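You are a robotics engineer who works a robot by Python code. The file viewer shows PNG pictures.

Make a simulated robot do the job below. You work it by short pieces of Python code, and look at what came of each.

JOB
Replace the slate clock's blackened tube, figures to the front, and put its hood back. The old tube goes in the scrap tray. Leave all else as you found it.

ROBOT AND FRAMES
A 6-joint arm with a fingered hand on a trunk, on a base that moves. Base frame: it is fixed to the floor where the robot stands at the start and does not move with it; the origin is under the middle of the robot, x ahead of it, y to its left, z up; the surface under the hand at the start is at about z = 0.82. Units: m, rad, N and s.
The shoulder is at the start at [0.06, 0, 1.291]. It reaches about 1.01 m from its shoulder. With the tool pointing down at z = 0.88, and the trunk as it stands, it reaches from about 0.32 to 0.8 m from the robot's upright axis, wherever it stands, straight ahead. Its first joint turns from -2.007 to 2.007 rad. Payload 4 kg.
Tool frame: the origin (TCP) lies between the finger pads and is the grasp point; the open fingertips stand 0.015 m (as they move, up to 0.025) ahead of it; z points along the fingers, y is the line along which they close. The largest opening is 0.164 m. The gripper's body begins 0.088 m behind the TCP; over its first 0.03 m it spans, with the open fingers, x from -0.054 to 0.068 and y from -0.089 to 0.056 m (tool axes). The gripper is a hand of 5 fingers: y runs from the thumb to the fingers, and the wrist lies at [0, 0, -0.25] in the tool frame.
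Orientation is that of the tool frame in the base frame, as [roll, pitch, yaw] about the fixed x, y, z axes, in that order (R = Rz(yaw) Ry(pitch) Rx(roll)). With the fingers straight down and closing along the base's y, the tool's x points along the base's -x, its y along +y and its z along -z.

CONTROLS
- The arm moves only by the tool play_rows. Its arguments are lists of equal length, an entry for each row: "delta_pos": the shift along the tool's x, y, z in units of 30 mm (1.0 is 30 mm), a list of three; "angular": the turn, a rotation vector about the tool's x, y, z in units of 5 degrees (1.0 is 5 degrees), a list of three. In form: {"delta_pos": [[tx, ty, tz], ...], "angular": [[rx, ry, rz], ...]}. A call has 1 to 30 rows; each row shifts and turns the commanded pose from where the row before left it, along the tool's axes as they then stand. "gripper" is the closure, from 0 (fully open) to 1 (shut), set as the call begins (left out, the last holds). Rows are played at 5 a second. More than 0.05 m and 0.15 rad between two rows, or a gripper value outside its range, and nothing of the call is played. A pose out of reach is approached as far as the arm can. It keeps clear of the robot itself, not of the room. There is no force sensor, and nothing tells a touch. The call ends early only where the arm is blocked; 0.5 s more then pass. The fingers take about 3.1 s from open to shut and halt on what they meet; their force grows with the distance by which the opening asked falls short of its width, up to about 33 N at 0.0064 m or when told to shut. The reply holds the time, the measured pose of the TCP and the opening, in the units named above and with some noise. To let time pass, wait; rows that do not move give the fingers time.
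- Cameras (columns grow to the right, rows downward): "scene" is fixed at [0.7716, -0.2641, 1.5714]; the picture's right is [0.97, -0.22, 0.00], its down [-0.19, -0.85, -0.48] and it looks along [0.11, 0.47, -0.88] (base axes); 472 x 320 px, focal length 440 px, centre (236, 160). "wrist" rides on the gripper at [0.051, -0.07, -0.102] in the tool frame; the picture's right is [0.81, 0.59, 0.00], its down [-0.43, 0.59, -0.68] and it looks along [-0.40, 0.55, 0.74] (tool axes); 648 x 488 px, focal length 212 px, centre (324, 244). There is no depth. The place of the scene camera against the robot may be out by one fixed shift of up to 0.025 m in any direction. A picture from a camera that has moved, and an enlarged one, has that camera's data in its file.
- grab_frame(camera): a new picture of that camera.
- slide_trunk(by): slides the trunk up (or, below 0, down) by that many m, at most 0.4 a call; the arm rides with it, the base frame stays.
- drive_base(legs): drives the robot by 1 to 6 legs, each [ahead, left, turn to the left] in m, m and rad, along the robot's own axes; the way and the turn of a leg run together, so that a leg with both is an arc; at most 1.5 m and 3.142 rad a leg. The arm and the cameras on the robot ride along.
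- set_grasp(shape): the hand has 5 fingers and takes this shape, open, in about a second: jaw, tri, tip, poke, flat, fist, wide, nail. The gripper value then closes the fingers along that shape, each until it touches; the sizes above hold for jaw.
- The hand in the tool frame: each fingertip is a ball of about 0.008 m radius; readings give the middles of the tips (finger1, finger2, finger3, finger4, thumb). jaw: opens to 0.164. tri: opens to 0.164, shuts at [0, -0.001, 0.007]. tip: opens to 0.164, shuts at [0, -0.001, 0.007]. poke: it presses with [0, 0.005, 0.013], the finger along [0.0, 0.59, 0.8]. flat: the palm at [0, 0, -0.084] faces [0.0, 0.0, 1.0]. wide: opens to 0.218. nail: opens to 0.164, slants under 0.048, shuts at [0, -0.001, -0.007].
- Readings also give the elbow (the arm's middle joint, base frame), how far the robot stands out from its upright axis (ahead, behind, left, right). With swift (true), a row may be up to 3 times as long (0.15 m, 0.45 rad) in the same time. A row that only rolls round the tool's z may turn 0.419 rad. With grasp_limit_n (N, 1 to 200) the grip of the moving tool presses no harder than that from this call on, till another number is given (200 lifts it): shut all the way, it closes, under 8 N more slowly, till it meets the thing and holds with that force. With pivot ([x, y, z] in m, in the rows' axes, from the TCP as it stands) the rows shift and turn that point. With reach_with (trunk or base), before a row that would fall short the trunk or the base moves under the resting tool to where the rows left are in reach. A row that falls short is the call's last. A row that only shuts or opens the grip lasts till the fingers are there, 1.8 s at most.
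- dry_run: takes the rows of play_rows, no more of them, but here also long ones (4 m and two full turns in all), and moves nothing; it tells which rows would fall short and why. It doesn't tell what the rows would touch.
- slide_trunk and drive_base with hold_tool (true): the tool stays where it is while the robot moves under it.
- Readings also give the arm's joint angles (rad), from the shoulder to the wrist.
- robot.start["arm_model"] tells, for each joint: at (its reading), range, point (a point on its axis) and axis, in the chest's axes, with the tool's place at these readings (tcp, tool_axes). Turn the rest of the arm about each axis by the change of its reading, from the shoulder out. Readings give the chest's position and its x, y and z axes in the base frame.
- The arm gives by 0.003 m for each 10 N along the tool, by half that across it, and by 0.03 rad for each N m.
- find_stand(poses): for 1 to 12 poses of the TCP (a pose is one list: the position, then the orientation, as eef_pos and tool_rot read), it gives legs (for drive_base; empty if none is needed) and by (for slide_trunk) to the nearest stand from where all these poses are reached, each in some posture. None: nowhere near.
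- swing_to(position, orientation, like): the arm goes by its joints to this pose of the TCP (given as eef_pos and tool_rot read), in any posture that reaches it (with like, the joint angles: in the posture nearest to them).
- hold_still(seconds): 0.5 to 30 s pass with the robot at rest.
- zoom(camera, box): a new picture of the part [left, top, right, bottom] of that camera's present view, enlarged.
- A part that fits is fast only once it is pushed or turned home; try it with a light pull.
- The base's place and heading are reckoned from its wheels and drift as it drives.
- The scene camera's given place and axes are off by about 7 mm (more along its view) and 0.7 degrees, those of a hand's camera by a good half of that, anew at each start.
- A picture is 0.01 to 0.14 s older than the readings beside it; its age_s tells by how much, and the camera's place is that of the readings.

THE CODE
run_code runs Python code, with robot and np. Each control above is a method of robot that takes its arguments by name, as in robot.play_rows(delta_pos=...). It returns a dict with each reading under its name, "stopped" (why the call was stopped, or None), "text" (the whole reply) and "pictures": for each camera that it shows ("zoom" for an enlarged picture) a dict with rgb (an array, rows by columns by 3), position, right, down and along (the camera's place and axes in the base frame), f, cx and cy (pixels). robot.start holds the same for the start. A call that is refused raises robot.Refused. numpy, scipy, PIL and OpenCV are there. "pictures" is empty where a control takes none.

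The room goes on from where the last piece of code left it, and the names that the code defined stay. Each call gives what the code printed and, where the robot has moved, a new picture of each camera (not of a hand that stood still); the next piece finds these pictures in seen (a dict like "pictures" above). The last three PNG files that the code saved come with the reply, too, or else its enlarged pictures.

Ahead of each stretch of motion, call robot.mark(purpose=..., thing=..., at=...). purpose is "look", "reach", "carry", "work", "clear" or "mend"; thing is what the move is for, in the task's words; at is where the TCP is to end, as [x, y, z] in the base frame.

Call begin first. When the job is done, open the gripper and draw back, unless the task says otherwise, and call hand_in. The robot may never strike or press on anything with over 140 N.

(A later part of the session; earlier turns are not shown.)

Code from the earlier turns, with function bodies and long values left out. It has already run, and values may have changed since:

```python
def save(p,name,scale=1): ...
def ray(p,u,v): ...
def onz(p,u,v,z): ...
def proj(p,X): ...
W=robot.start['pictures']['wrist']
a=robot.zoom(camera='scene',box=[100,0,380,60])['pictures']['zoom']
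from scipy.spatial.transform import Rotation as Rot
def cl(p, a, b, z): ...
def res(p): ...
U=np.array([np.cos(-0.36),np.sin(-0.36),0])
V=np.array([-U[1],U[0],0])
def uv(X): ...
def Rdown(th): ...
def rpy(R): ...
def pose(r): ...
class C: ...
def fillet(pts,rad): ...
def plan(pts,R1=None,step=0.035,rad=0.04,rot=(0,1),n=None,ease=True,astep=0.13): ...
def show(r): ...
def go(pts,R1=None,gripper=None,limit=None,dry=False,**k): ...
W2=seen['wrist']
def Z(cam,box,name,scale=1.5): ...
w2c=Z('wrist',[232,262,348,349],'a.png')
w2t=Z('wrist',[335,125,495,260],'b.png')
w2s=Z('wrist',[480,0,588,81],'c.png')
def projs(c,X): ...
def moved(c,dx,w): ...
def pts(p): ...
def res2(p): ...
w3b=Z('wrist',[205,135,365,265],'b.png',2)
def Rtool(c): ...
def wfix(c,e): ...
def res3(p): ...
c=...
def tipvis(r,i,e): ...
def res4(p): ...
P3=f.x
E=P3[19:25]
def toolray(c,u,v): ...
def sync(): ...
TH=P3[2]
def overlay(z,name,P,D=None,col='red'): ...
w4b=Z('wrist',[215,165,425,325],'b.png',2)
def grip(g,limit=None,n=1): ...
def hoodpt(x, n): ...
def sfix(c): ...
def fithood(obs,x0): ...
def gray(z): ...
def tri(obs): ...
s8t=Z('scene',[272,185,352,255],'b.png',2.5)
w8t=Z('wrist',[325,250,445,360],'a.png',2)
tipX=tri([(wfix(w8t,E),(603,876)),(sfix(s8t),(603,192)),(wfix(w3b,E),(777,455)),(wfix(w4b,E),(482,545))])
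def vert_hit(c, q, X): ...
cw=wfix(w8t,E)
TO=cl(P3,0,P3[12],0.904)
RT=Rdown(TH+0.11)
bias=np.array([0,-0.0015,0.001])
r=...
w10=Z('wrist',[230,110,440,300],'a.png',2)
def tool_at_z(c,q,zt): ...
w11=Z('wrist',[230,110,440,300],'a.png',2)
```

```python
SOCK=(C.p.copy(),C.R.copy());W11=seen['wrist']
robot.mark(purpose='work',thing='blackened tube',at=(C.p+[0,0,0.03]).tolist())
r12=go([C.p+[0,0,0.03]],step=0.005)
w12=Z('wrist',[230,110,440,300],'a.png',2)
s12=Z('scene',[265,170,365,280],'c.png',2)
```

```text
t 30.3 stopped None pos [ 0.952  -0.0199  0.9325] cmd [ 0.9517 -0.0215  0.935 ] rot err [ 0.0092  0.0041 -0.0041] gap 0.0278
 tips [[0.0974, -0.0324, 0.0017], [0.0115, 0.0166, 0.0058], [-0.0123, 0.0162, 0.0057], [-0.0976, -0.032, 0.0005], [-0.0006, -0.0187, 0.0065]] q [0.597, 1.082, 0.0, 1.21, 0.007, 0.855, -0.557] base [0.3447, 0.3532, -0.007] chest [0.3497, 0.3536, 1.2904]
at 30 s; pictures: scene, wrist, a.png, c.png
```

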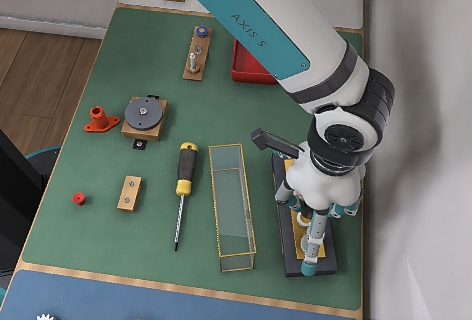

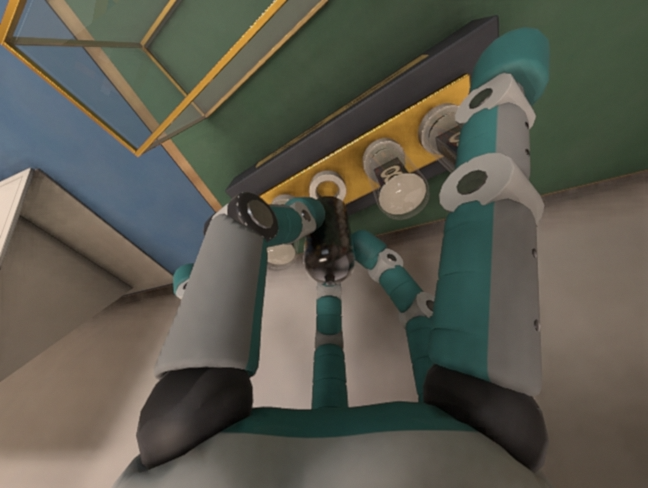

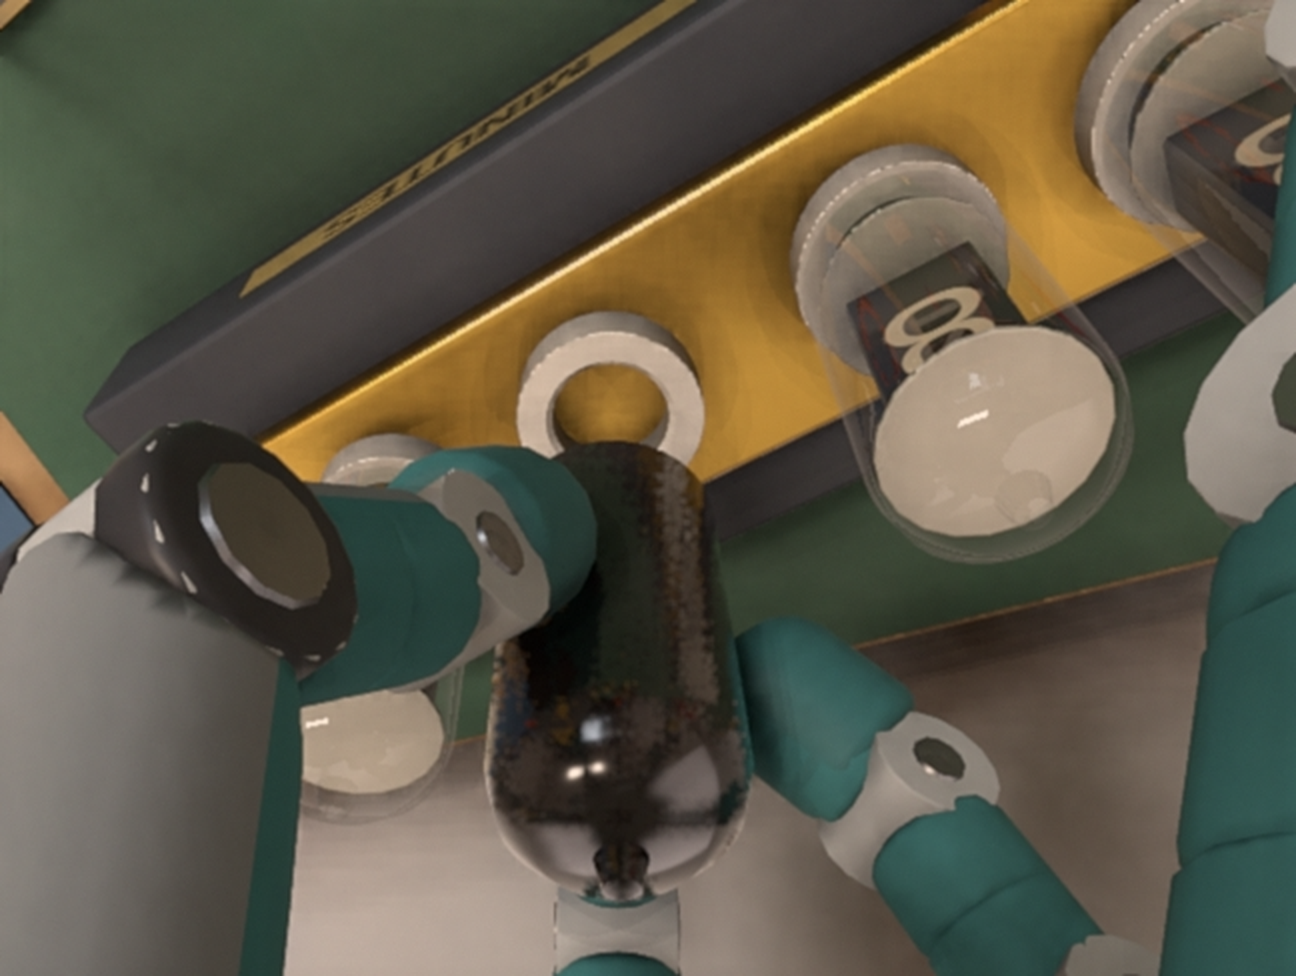

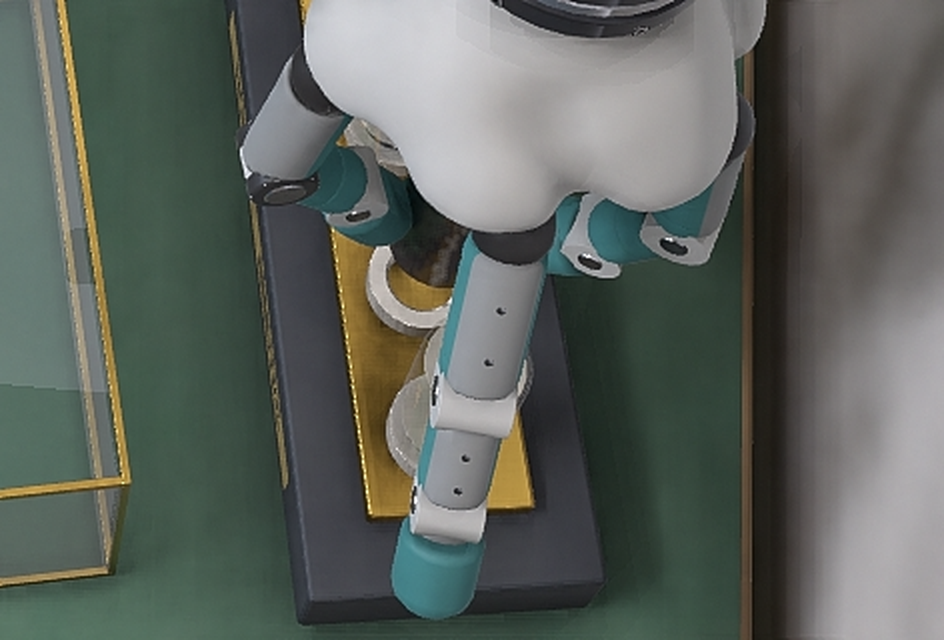

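```python
a['s']=2
cs=sfix(a);cw=wfix(w2t,E)
T=[tri([(cs,q1),(cw,q2)]) for q1,q2 in [((446,241),(229,527)),((604,251),(308,690)),((612,100),(645,578)),((461,90),(606,378))]]
for X in T: print(X.round(4),uv(X))
TRAY=np.mean(T,axis=0);print('tray',TRAY,np.arctan2(*(T[1]-T[0])[1::-1]),np.linalg.norm(T[1]-T[0]),np.linalg.norm(T[3]-T[0]))
print('rack corner',tri([(cs,(279,265)),(cw,(85,237))]),'rod tip',tri([(cs,(310,183)),(cw,(200,332))]))
print('card base corner',tri([(cs,(649,47)),(cw,(853,490))]))
cw=wfix(w2s,E)
print('holder corners',[onz(cw,q[0]/1.5,q[1]/1.5,0.824).round(4) for q in [(127,45),(101,600)]])
for q in [(485,118),(484,215),(592,262),(625,335),(648,329)]:
    print(q,uv(onz(wfix(W2,E),*q,0.824)))
save(W2,'a.png',2)
```

```text
[0.9001 0.322  0.8574] [0.729 0.618 0.857]
[0.9905 0.2936 0.8557] [0.824 0.624 0.856]
[1.0293 0.4128 0.856 ] [0.818 0.749 0.856]
[0.9363 0.4401 0.8597] [0.721 0.742 0.86 ]
tray [0.96403496 0.36710446 0.85720402] -0.3037794072060902 0.09478111218590127 0.12356590252737945
rack corner [0.79899156 0.34987693 0.82761227] rod tip [0.82543358 0.36642058 0.87756522]
card base corner [1.07840689 0.48386195 0.82506641]
holder corners [array([0.7853, 0.5954, 0.824 ]), array([0.8401, 0.575 , 0.824 ])]
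(485, 118) [0.646 0.829 0.824]
(484, 215) [0.839 0.835 0.824]
(592, 262) [1.112 1.083 0.824]
(625, 335) [1.688 1.342 0.824]
(648, 329) [1.658 1.396 0.824]
at 30 s; pictures: a.png
```

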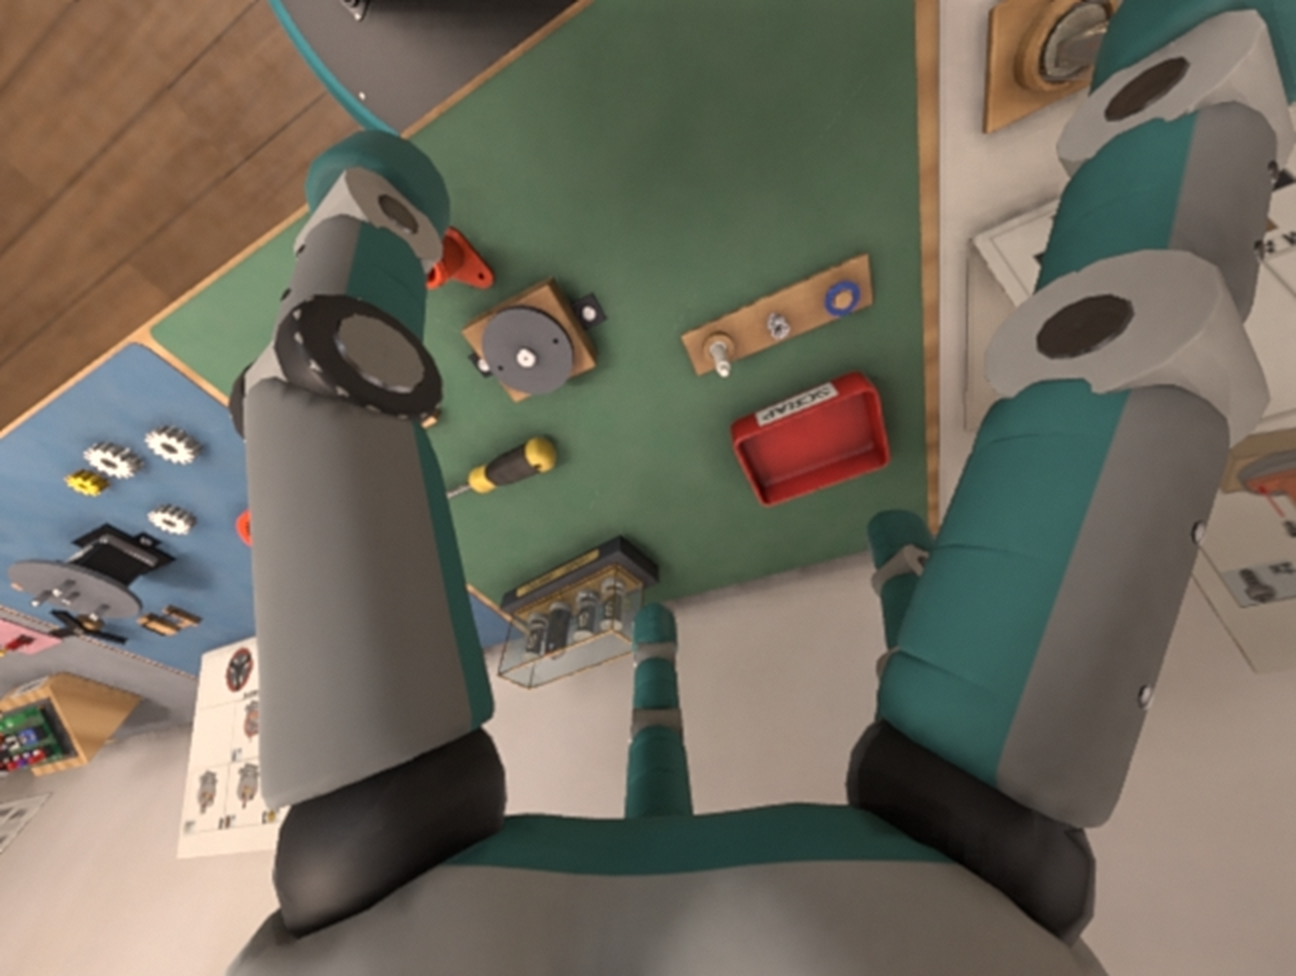

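```python
Lh=np.array([np.cos(1.267),np.sin(1.267),0]);ph=np.radians(32)
zt=np.array([0,0,-np.cos(ph)])+Lh*np.sin(ph); yt=-Lh*np.cos(ph)+np.array([0,0,-np.sin(ph)])
RTr=np.c_[np.cross(yt,zt),yt,zt]
piv=np.r_[TRAY[:2],0.8265+0.0055]+Lh*0.032
PT=piv-0.042*zt+bias;print(PT,uv(PT))
path=[np.r_[C.p[:2],1.01],np.r_[PT[:2],1.0],PT+[0,0,0.008]]
go(path,RTr,step=0.04,rad=[0.035,0.08],rot=(0.1,0.8),dry=True,astep=0.14)
dp,an,_,_=plan(path,RTr,step=0.04,rad=[0.035,0.08],rot=(0.1,0.8),astep=0.14)
p,R=C.p.copy(),C.R.copy()
for d,w in zip(dp,an):
    p=p+R@np.array(d)*0.03;R=R@Rot.from_rotvec(np.array(w)*np.radians(5)).as_matrix()
    print(uv(p),'cam',uv(p+R@np.array([0.065,-0.09,-0.11])),'f1',uv(p+R@np.array([0.1,-0.033,0])),'f4',uv(p+R@np.array([-0.1,-0.033,0])))
```

```text
[0.96694964 0.37490168 0.86861802] [0.773 0.692 0.869]
21 every row is in reach
fingertips at the last pose, as now bent (base frame): [[1.068, 0.374, 0.891], [0.975, 0.363, 0.862], [0.953, 0.37, 0.862], [0.882, 0.432, 0.893], [0.973, 0.395, 0.881]]
[0.898 0.315 0.946] cam [0.793 0.349 1.056] f1 [0.836 0.4   0.946] f4 [0.898 0.21  0.946]
[0.898 0.315 0.969] cam [0.793 0.349 1.079] f1 [0.836 0.4   0.969] f4 [0.898 0.21  0.969]
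[0.897 0.32  0.997] cam [0.793 0.357 1.108] f1 [0.838 0.407 0.998] f4 [0.892 0.215 0.996]
[0.889 0.343 1.009] cam [0.796 0.39  1.125] f1 [0.842 0.437 1.015] f4 [0.871 0.24  1.006]
[0.88  0.37  1.009] cam [0.798 0.425 1.13 ] f1 [0.846 0.469 1.018] f4 [0.848 0.27  1.004]
[0.871 0.397 1.008] cam [0.801 0.459 1.133] f1 [0.85  0.5   1.021] f4 [0.826 0.302 1.002]
[0.862 0.424 1.007] cam [0.806 0.491 1.137] f1 [0.855 0.528 1.024] f4 [0.805 0.336 1.001]
[0.853 0.451 1.006] cam [0.811 0.521 1.14 ] f1 [0.861 0.554 1.026] f4 [0.785 0.371 1.   ]
[0.844 0.478 1.006] cam [0.816 0.549 1.142] f1 [0.866 0.579 1.028] f4 [0.766 0.408 1.   ]
[0.835 0.505 1.005] cam [0.822 0.575 1.144] f1 [0.871 0.602 1.028] f4 [0.748 0.446 1.001]
[0.826 0.532 1.004] cam [0.827 0.599 1.146] f1 [0.875 0.622 1.028] f4 [0.732 0.485 1.002]
[0.817 0.559 1.004] cam [0.832 0.621 1.146] f1 [0.878 0.642 1.028] f4 [0.718 0.524 1.004]
[0.808 0.586 1.003] cam [0.836 0.641 1.146] f1 [0.88  0.659 1.027] f4 [0.705 0.565 1.007]
[0.799 0.613 1.002] cam [0.839 0.66  1.146] f1 [0.881 0.676 1.025] f4 [0.694 0.605 1.01 ]
[0.79  0.64  0.999] cam [0.842 0.677 1.142] f1 [0.88  0.691 1.02 ] f4 [0.685 0.645 1.01 ]
[0.782 0.665 0.987] cam [0.843 0.69  1.129] f1 [0.878 0.702 1.006] f4 [0.679 0.683 1.004]
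[0.776 0.682 0.966] cam [0.84  0.704 1.107] f1 [0.874 0.716 0.984] f4 [0.675 0.705 0.984]
[0.773 0.69  0.939] cam [0.837 0.712 1.08 ] f1 [0.872 0.724 0.957] f4 [0.672 0.713 0.957]
[0.773 0.692 0.911] cam [0.837 0.713 1.052] f1 [0.871 0.725 0.928] f4 [0.671 0.714 0.928]
[0.773 0.692 0.888] cam [0.837 0.713 1.029] f1 [0.871 0.725 0.905] f4 [0.671 0.714 0.905]
[0.773 0.692 0.877] cam [0.837 0.713 1.018] f1 [0.871 0.725 0.894] f4 [0.671 0.714 0.894]
at 30 s; pictures: scene, wrist
```

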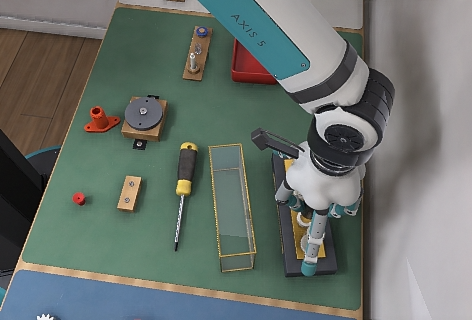

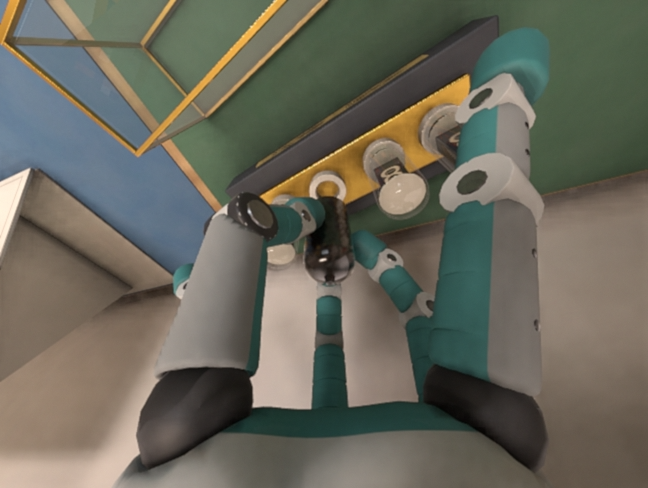

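```python
robot.mark(purpose='carry',thing='old tube to the scrap tray',at=PT.tolist())
r13=go(path,RTr,step=0.04,rad=[0.035,0.08],rot=(0.1,0.8),astep=0.14)
w13=Z('wrist',[230,110,440,300],'a.png',1.5)
s13=Z('scene',[185,10,315,110],'c.png',2)
s13b=Z('scene',[272,185,352,255],'b.png',2)
```

```text
t 35.7 stopped None pos [0.9674 0.3761 0.876 ] cmd [0.9669 0.3749 0.8766] rot err [ 0.0055  0.0004 -0.0072] gap 0.0277
 tips [[0.0974, -0.0324, 0.0017], [0.0115, 0.0166, 0.0058], [-0.0123, 0.0162, 0.0057], [-0.0976, -0.032, 0.0005], [-0.0006, -0.0187, 0.0065]] q [0.192, 1.03, 0.0, 1.677, 1.052, 0.658, 0.754] base [0.3447, 0.3532, -0.007] chest [0.3509, 0.3549, 1.2911]
at 36 s; pictures: scene, wrist, a.png, c.png, b.png
```

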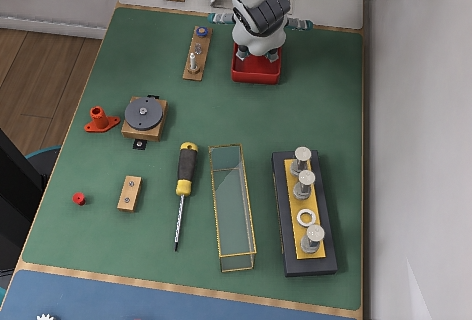

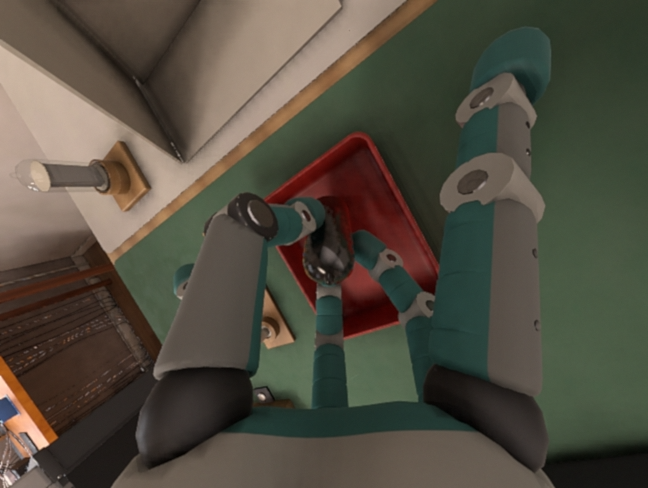

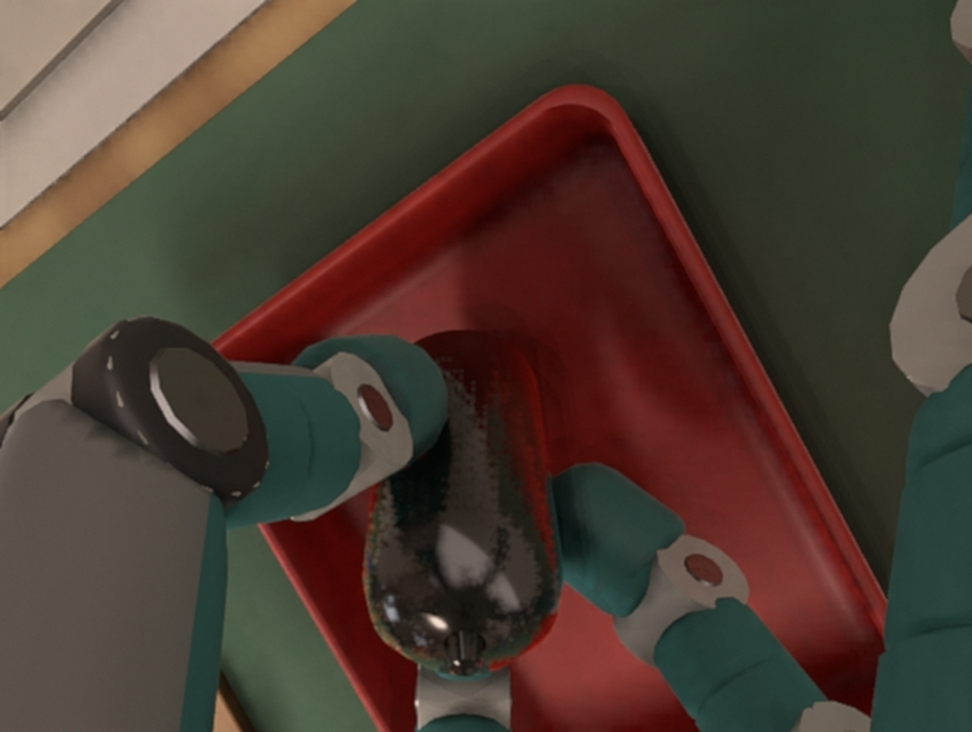

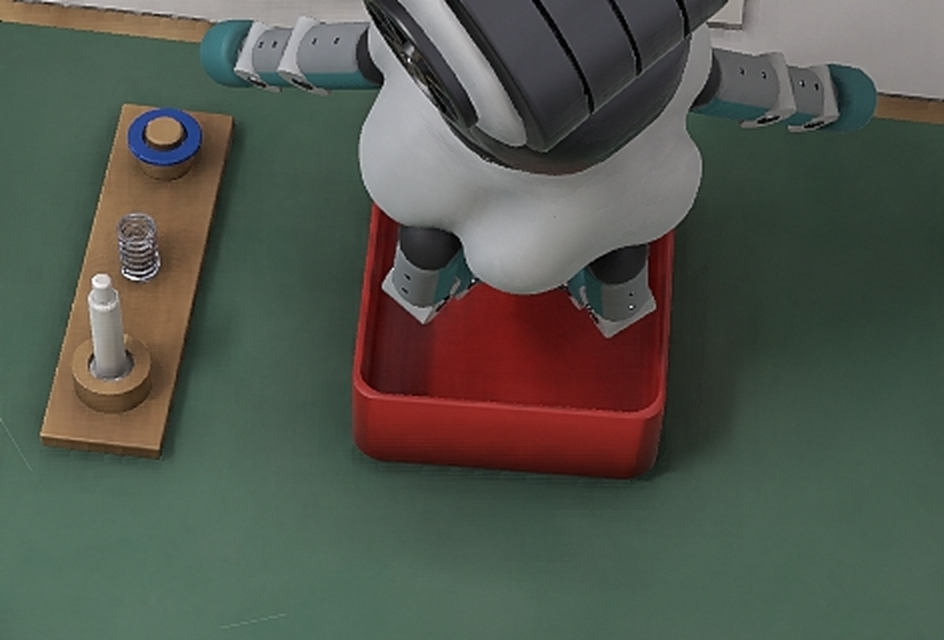

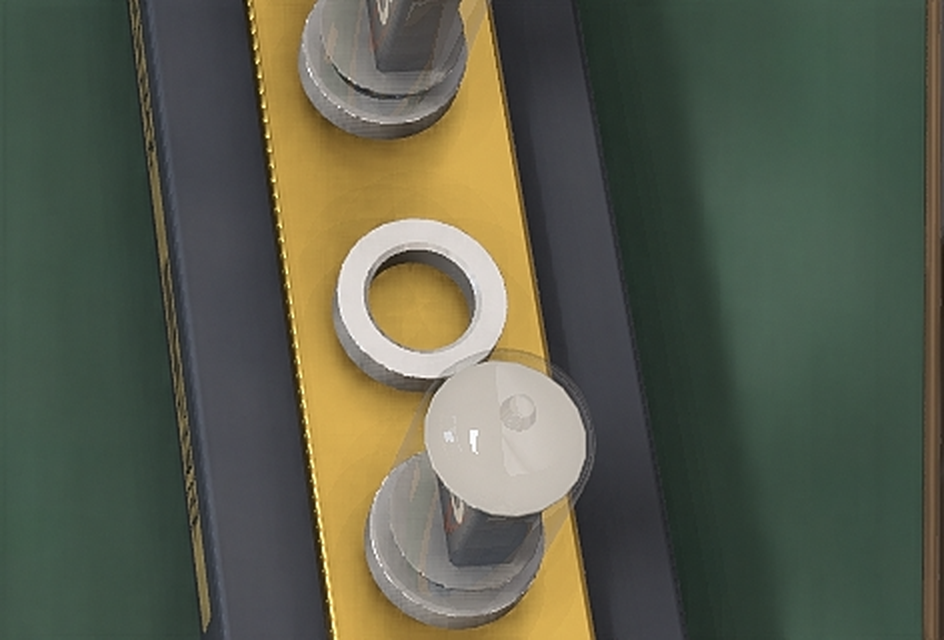

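```python
w13s=Z('wrist',[5,125,160,225],'b.png',2)
r=go([PT],step=0.004)
robot.mark(purpose='clear',thing='old tube in the scrap tray',at=PT.tolist())
r14=grip(0.55)
w14=Z('wrist',[230,110,440,340],'a.png',1.5)
s14=Z('scene',[185,10,315,110],'c.png',2)
```

```text
t 37.0 stopped None pos [0.9665 0.3774 0.8682] cmd [0.9669 0.3749 0.8686] rot err [ 0.0055  0.0004 -0.0072] gap 0.0277
 tips [[0.0974, -0.0324, 0.0017], [0.0115, 0.0166, 0.0058], [-0.0123, 0.0162, 0.0057], [-0.0976, -0.032, 0.0005], [0.0003, -0.0184, 0.005]] q [0.19, 1.051, 0.0, 1.667, 1.065, 0.653, 0.742] base [0.3447, 0.3532, -0.007] chest [0.3509, 0.355, 1.2911]
t 38.9 stopped None pos [0.9663 0.377  0.8683] cmd [0.9669 0.3749 0.8686] rot err [ 0.0055  0.0004 -0.0072] gap 0.0738
 tips [[0.1098, -0.035, -0.0085], [0.0264, 0.0361, 0.0071], [-0.0269, 0.0373, 0.0063], [-0.1096, -0.0356, -0.0085], [-0.0012, -0.0452, 0.0066]] q [0.192, 1.051, 0.0, 1.667, 1.063, 0.654, 0.742] base [0.3447, 0.3532, -0.007] chest [0.3509, 0.355, 1.2911]
at 39 s; pictures: scene, wrist, b.png, a.png, c.png
```

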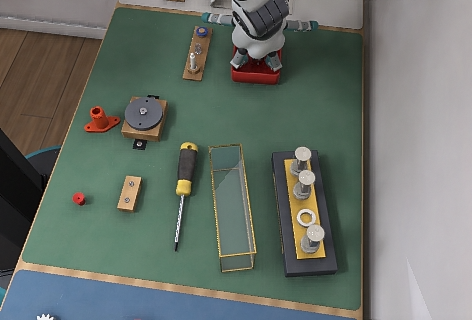

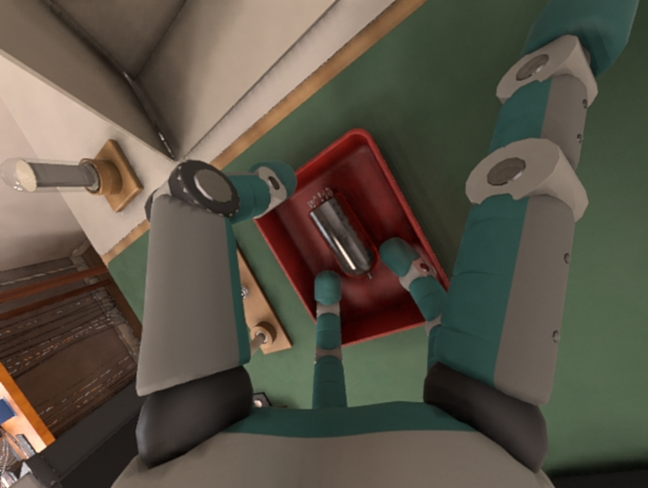

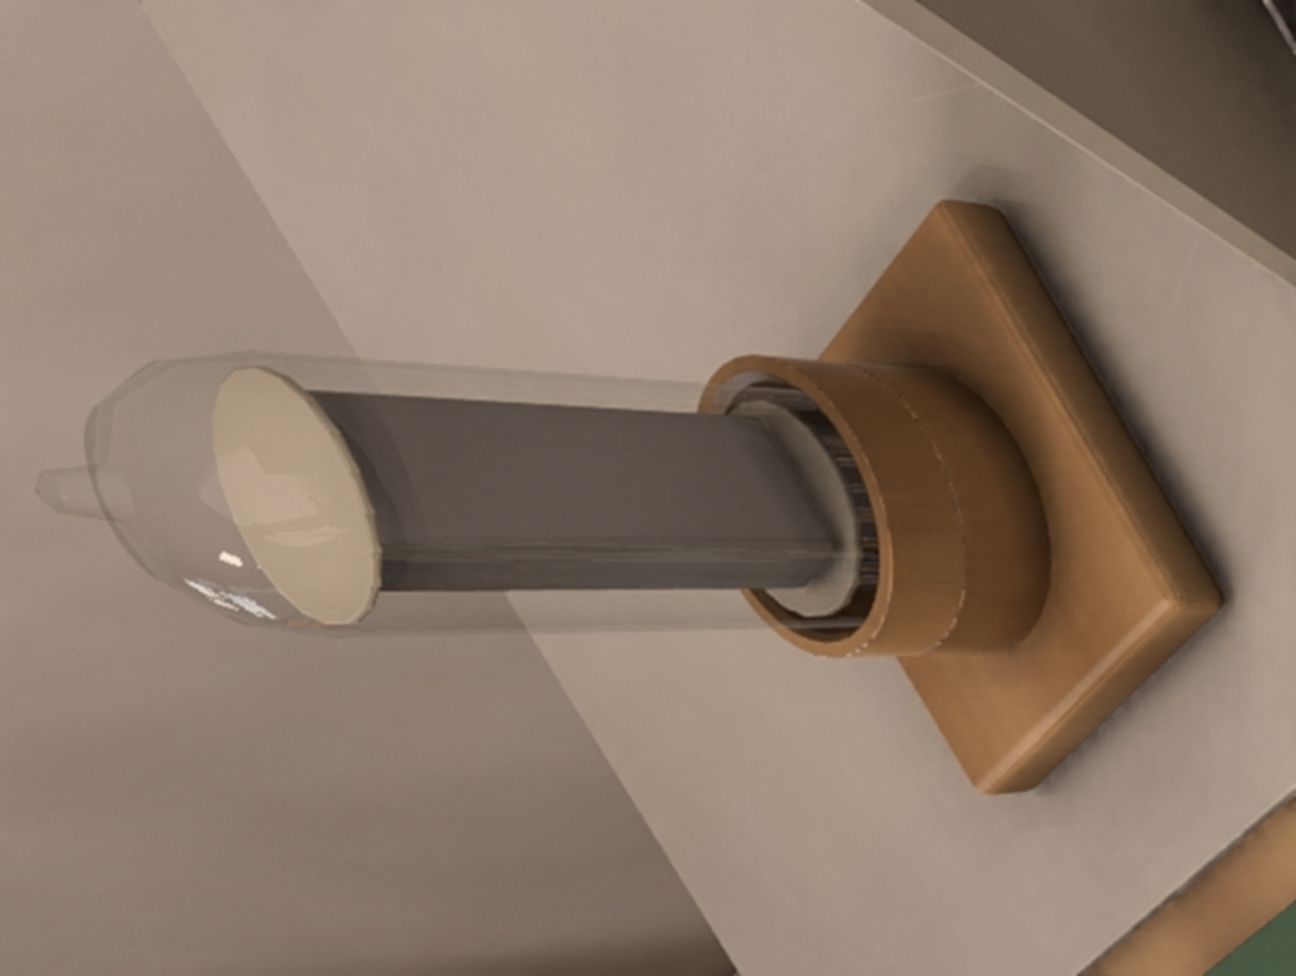

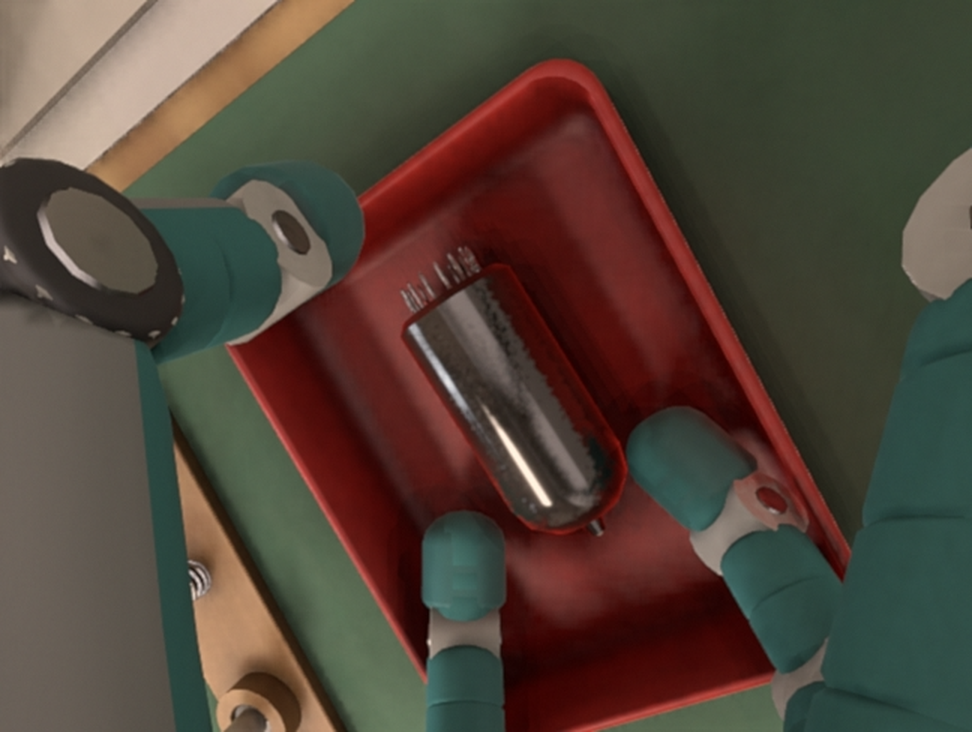

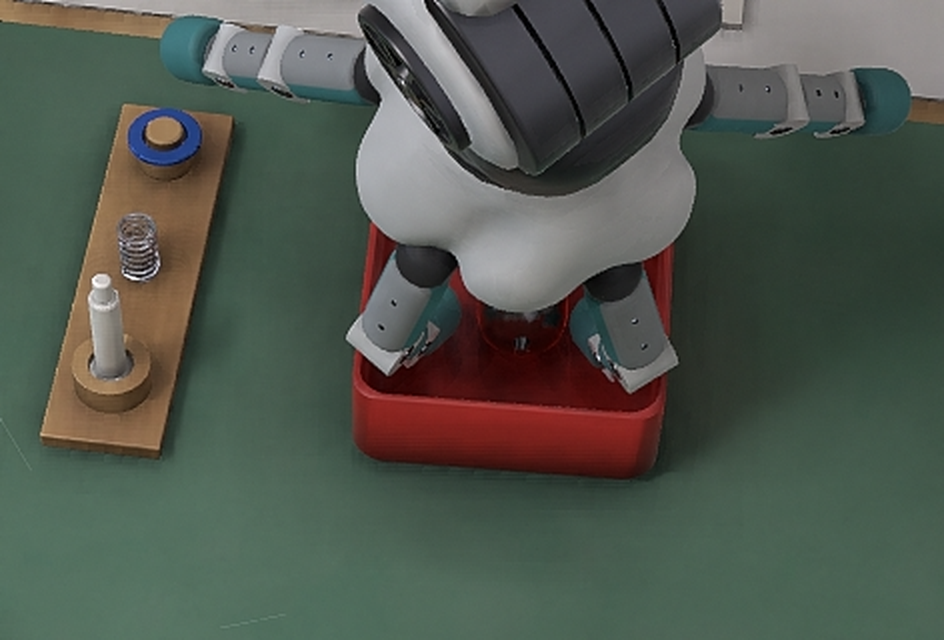

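```python
c1=wfix(w13s,E);c2=wfix(w2s,E)
A1=tri([(c1,(1001,210)),(c2,(101,600))]);A2=tri([(c1,(1224,600)),(c2,(127,45))]);print(A1,A2,np.linalg.norm(A1-A2))
Q=[onz(c1,q[0]/2,q[1]/2,0.824) for q in [(1001,210),(1224,600),(1033,792)]];print(np.round(Q,4),np.linalg.norm(Q[0]-Q[1]),np.linalg.norm(Q[2]-Q[1]))
ctr=(Q[0]+Q[2])/2;print('holder centre',ctr,uv(ctr))
print('tip',vert_hit(c1,(36,490),ctr),'rim',vert_hit(c1,(797,505),ctr),'disc',vert_hit(c1,(298,496),ctr))
B=[onz(c2,q[0]/1.5,q[1]/1.5,0.852) for q in [(438,193),(424,302),(600,100)]];print(np.round(B,4))
print('side dir',np.arctan2(*(B[1]-B[0])[1::-1]),np.linalg.norm(B[1]-B[0]),'front edge dir',np.arctan2(*(B[2]-B[0])[1::-1])-np.pi/2)
B=[onz(c1,q[0]/2,q[1]/2,0.852) for q in [(765,418),(838,540),(815,586)]];print(np.round(B,4))
print('back edge',np.arctan2(*(B[0]-B[1])[1::-1])-np.pi/2,np.linalg.norm(B[0]-B[1]),'side',np.arctan2(*(B[1]-B[2])[1::-1]),np.linalg.norm(B[2]-B[1]))
print('holder dir',np.arctan2(*(Q[0]-Q[1])[1::-1]))
# clock tube 2 box for reference
cw=wfix(w11,E);B=[onz(cw,q[0]/2,q[1]/2,0.877) for q in [(885,400),(1026,335)]];print(np.round(B,4),np.arctan2(*(B[1]-B[0])[1::-1])-np.pi/2,np.linalg.norm(B[0]-B[1]))
```

```text
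[0.85995439 0.59725188 0.82132622] [0.80042508 0.61741406 0.78207361] 0.07410141477252735
[[0.864  0.6277 0.824 ]
 [0.8428 0.574  0.824 ]
 [0.788  0.594  0.824 ]] 0.05776696328632527 0.058259497229695624
holder centre [0.82602791 0.61086001 0.824     ] [0.558 0.863 0.824]
tip (np.float64(0.9083), np.float64(0.0009)) rim (np.float64(0.8486), np.float64(0.0011)) disc (np.float64(0.8912), np.float64(0.0008))
[[0.8156 0.6047 0.852 ]
 [0.825  0.6011 0.852 ]
 [0.8203 0.6197 0.852 ]]
side dir -0.3593435317965968 0.010127499577031488 front edge dir -0.3075389313636778
[[0.8382 0.6142 0.852 ]
 [0.8321 0.5985 0.852 ]
 [0.823  0.6003 0.852 ]]
back edge -0.36998453165870293 0.01688642990499783 side -0.19952409503335394 0.00925355858956656
holder dir 1.1940471606013114
[[0.9529 0.0214 0.877 ]
 [0.9561 0.0387 0.877 ]] -0.18040532536949638 0.017602595994592254
at 39 s; pictures: none, as the robot has not moved
```

```python
print('yellow thing',uv(onz(c,520/1.5,420/1.5,0.82)) if False else uv(onz(W,335+520/13.9,375+390/13.9,0.824)))
def XY(u,v,z): return U*u+V*v+np.array([0,0,z])
HAND=[np.array(t) for t in [(0.118,-0.038,-0.01),(-0.118,-0.038,-0.01),(0.065,-0.09,-0.11),(0.04,0.06,-0.045),(-0.04,0.06,-0.045),(0,-0.075,-0.045),(0.026,0.036,0.007),(-0.026,0.036,0.007),(0,-0.045,0.007)]]+[np.array([0.07*np.cos(k),0.07*np.sin(k),z]) for k in np.arange(0,6.28,0.5) for z in(-0.1,-0.18,-0.25)]
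def card_dist(X):
    u,v,z=X@U,X@V,X[2]
    n=np.array([-0.863,0.505]);d1=n@np.array([u-0.646,z-0.824])
    return np.hypot(max(d1,0),np.hypot(max(0.83-v,0),max(z-1.09,0)))
def check(path,R1,**k):
    dp,an,_,_=plan(path,R1,**k);p,R=C.p.copy(),C.R.copy();out=[]
    for d,w in zip(dp,an):
        p=p+R@np.array(d)*0.03;R=R@Rot.from_rotvec(np.array(w)*np.radians(5)).as_matrix()
        out.append((round(min(card_dist(p+R@h) for h in HAND),3),round(min((p+R@h)[2] for h in HAND),3)))
    print([(float(a),float(b)) for a,b in out])
SP=np.array([0.8245,0.6117,0.876]);RS=Rdown(-0.36+0.11)
path=[C.p+[0,0,0.095],XY(0.60,0.72,0.975),np.r_[SP[:2]+bias[:2],0.965],np.r_[SP[:2]+bias[:2],0.94]]
kw=dict(step=0.04,rad=[0.05,0.08,0.025],rot=(0.15,0.85),astep=0.14)
check(path,RS,**kw);go(path,RS,dry=True,**kw)
```

```text
yellow thing [0.559 1.136 0.824]
[(0.097, 0.853), (0.097, 0.871), (0.097, 0.894), (0.095, 0.917), (0.077, 0.934), (0.059, 0.942), (0.043, 0.945), (0.028, 0.947), (0.032, 0.95), (0.061, 0.953), (0.091, 0.955), (0.1, 0.957), (0.094, 0.959), (0.096, 0.96), (0.102, 0.961), (0.106, 0.96), (0.108, 0.956), (0.103, 0.942), (0.099, 0.933)]
19 every row is in reach
fingertips at the last pose, as now bent (base frame): [[0.82, 0.727, 0.949], [0.868, 0.629, 0.934], [0.855, 0.577, 0.935], [0.763, 0.514, 0.948], [0.782, 0.623, 0.934]]
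at 39 s; pictures: scene, wrist
```

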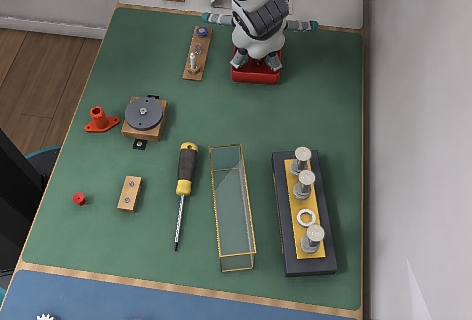

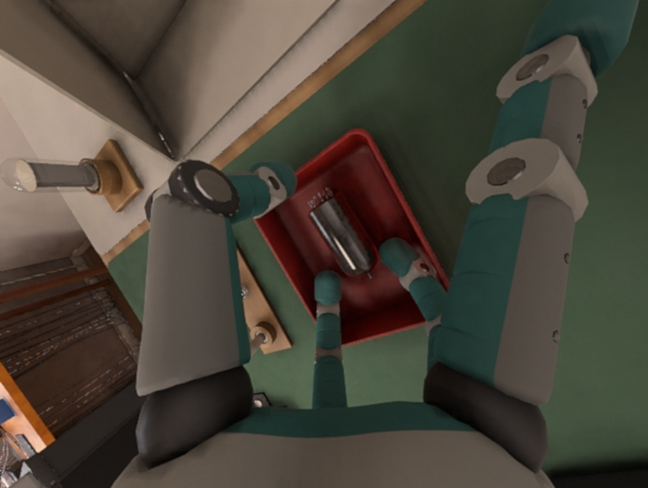

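```python
path=[C.p+[0,0,0.095],XY(0.585,0.70,0.975),np.r_[SP[:2]+bias[:2],0.965],np.r_[SP[:2]+bias[:2],0.94]]
kw=dict(step=0.04,rad=[0.05,0.08,0.025],rot=(0.25,0.88),astep=0.145)
check(path,RS,**kw)
robot.mark(purpose='reach',thing='new tube',at=SP.tolist())
r15=go(path,RS,**kw)
w15=Z('wrist',[250,100,410,260],'a.png',2)
s15=Z('scene',[185,10,315,110],'c.png',2)
```

```text
[(0.097, 0.852), (0.097, 0.87), (0.097, 0.892), (0.097, 0.913), (0.096, 0.931), (0.095, 0.94), (0.081, 0.942), (0.066, 0.944), (0.052, 0.946), (0.046, 0.949), (0.061, 0.951), (0.085, 0.953), (0.112, 0.955), (0.114, 0.956), (0.105, 0.958), (0.104, 0.958), (0.107, 0.959), (0.11, 0.96), (0.109, 0.956), (0.103, 0.942), (0.099, 0.933)]
t 43.6 stopped None pos [0.8244 0.6136 0.9398] cmd [0.8245 0.6102 0.94  ] rot err [ 0.0048  0.0025 -0.0068] gap 0.0738
 tips [[0.1098, -0.035, -0.0085], [0.0264, 0.0361, 0.0071], [-0.0269, 0.0373, 0.0063], [-0.1124, -0.037, -0.0107], [-0.0012, -0.0452, 0.0066]] q [-0.56, 0.724, 0.0, 1.925, 0.014, 0.49, 0.796] base [0.3447, 0.3532, -0.007] chest [0.3497, 0.3564, 1.2913]
at 44 s; pictures: scene, wrist, a.png, c.png
```

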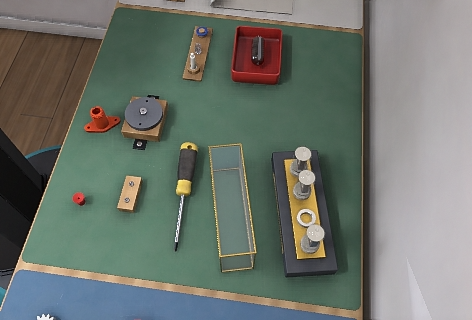

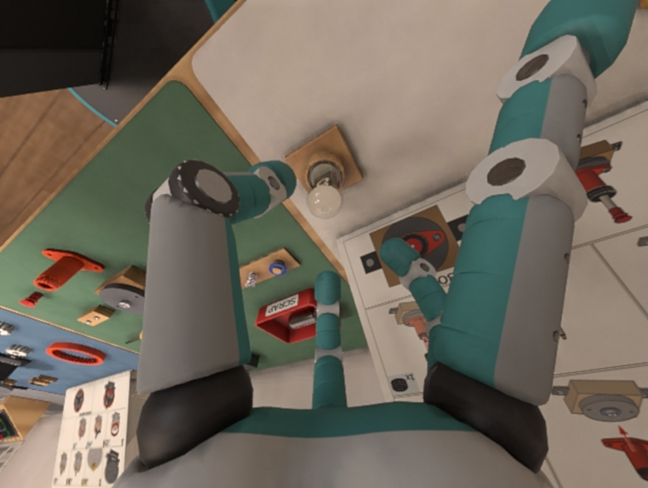

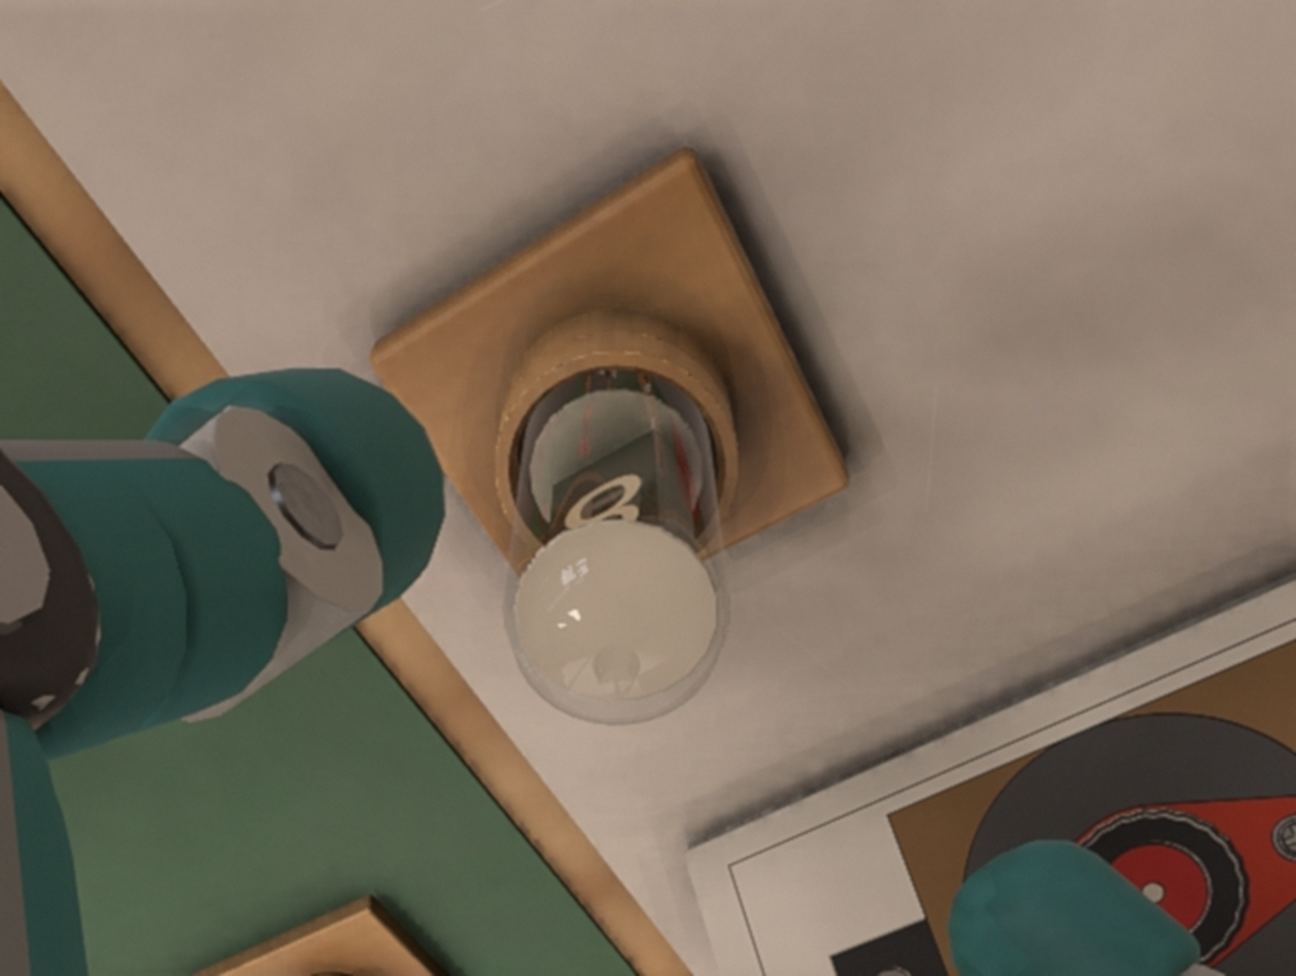

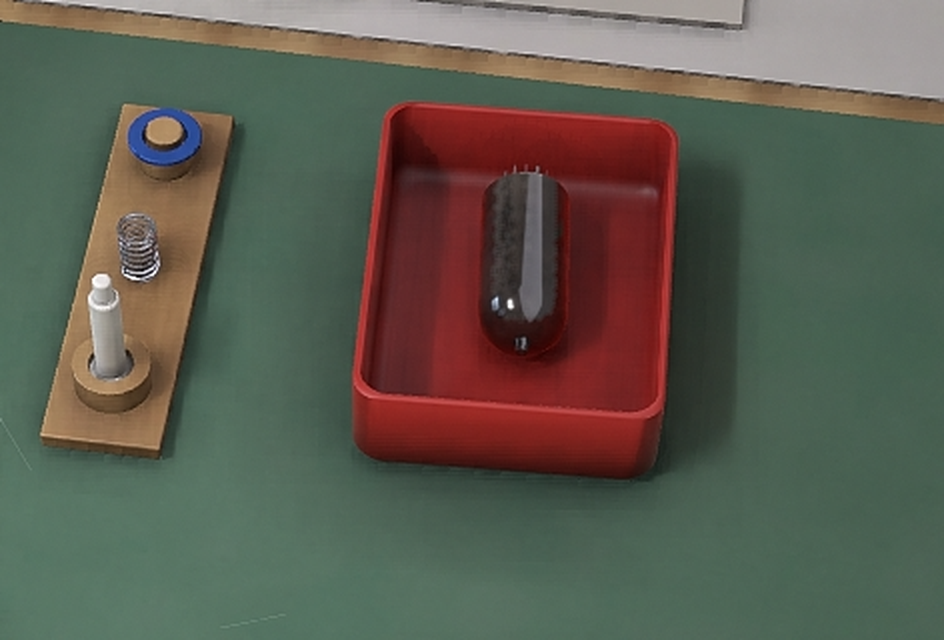

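```python
c3=wfix(w15,E)
tp=tri([(c1,(36,490)),(c3,(618,684))]);ds=tri([(c1,(298,496)),(c3,(617,610))]);print(tp.round(4),ds.round(4))
print('holder',[tri([(c1,q1),(c3,q2)]).round(4) for q1,q2 in [((945,202),(846,482)),((985,790),(372,358))]])
B=[onz(c3,q[0]/2,q[1]/2,0.852) for q in [(553,487),(652,432)]];print('figure heading',np.arctan2(*(B[1]-B[0])[1::-1])-np.pi/2,np.linalg.norm(B[1]-B[0]))
print('disc in tool',tool_at_z(w15,(617,610),0.9398-ds[2]))
# reference: tube 2's disc in the clock
print('clock disc',tri([(wfix(w11,E),(1071,580)),(wfix(w3b,E),(1147,131)),(wfix(w2c,E),(501,478))]).round(4))
```

```text
[0.8229 0.6142 0.9069] [0.8228 0.6141 0.8896]
holder [array([0.861 , 0.6302, 0.8279]), array([0.7856, 0.5967, 0.8282])]
figure heading -0.36319995549641737 0.01737597612542597
disc in tool [-0.00217487 -0.00199682  0.0502319 ]
clock disc [0.9583 0.0302 0.9191]
at 44 s; pictures: none, as the robot has not moved
```

```python
SPc=np.array([0.8225,0.6088,0.8745])
r16=go([SPc+[0,0,0.03],SPc],step=0.022,rad=0.02)
w16=Z('wrist',[230,110,440,300],'a.png',2)
```

```text
t 44.8 stopped None pos [0.823  0.6126 0.8747] cmd [0.8225 0.6088 0.8745] rot err [ 0.0048  0.0025 -0.0068] gap 0.0738
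 tips [[0.1098, -0.035, -0.0085], [0.0264, 0.0361, 0.0071], [-0.0269, 0.0373, 0.0063], [-0.1124, -0.037, -0.0107], [-0.0012, -0.0452, 0.0066]] q [-0.559, 0.883, 0.0, 1.869, 0.019, 0.389, 0.791] base [0.3447, 0.3532, -0.007] chest [0.3499, 0.3565, 1.2913]
at 45 s; pictures: scene, wrist, a.png
```

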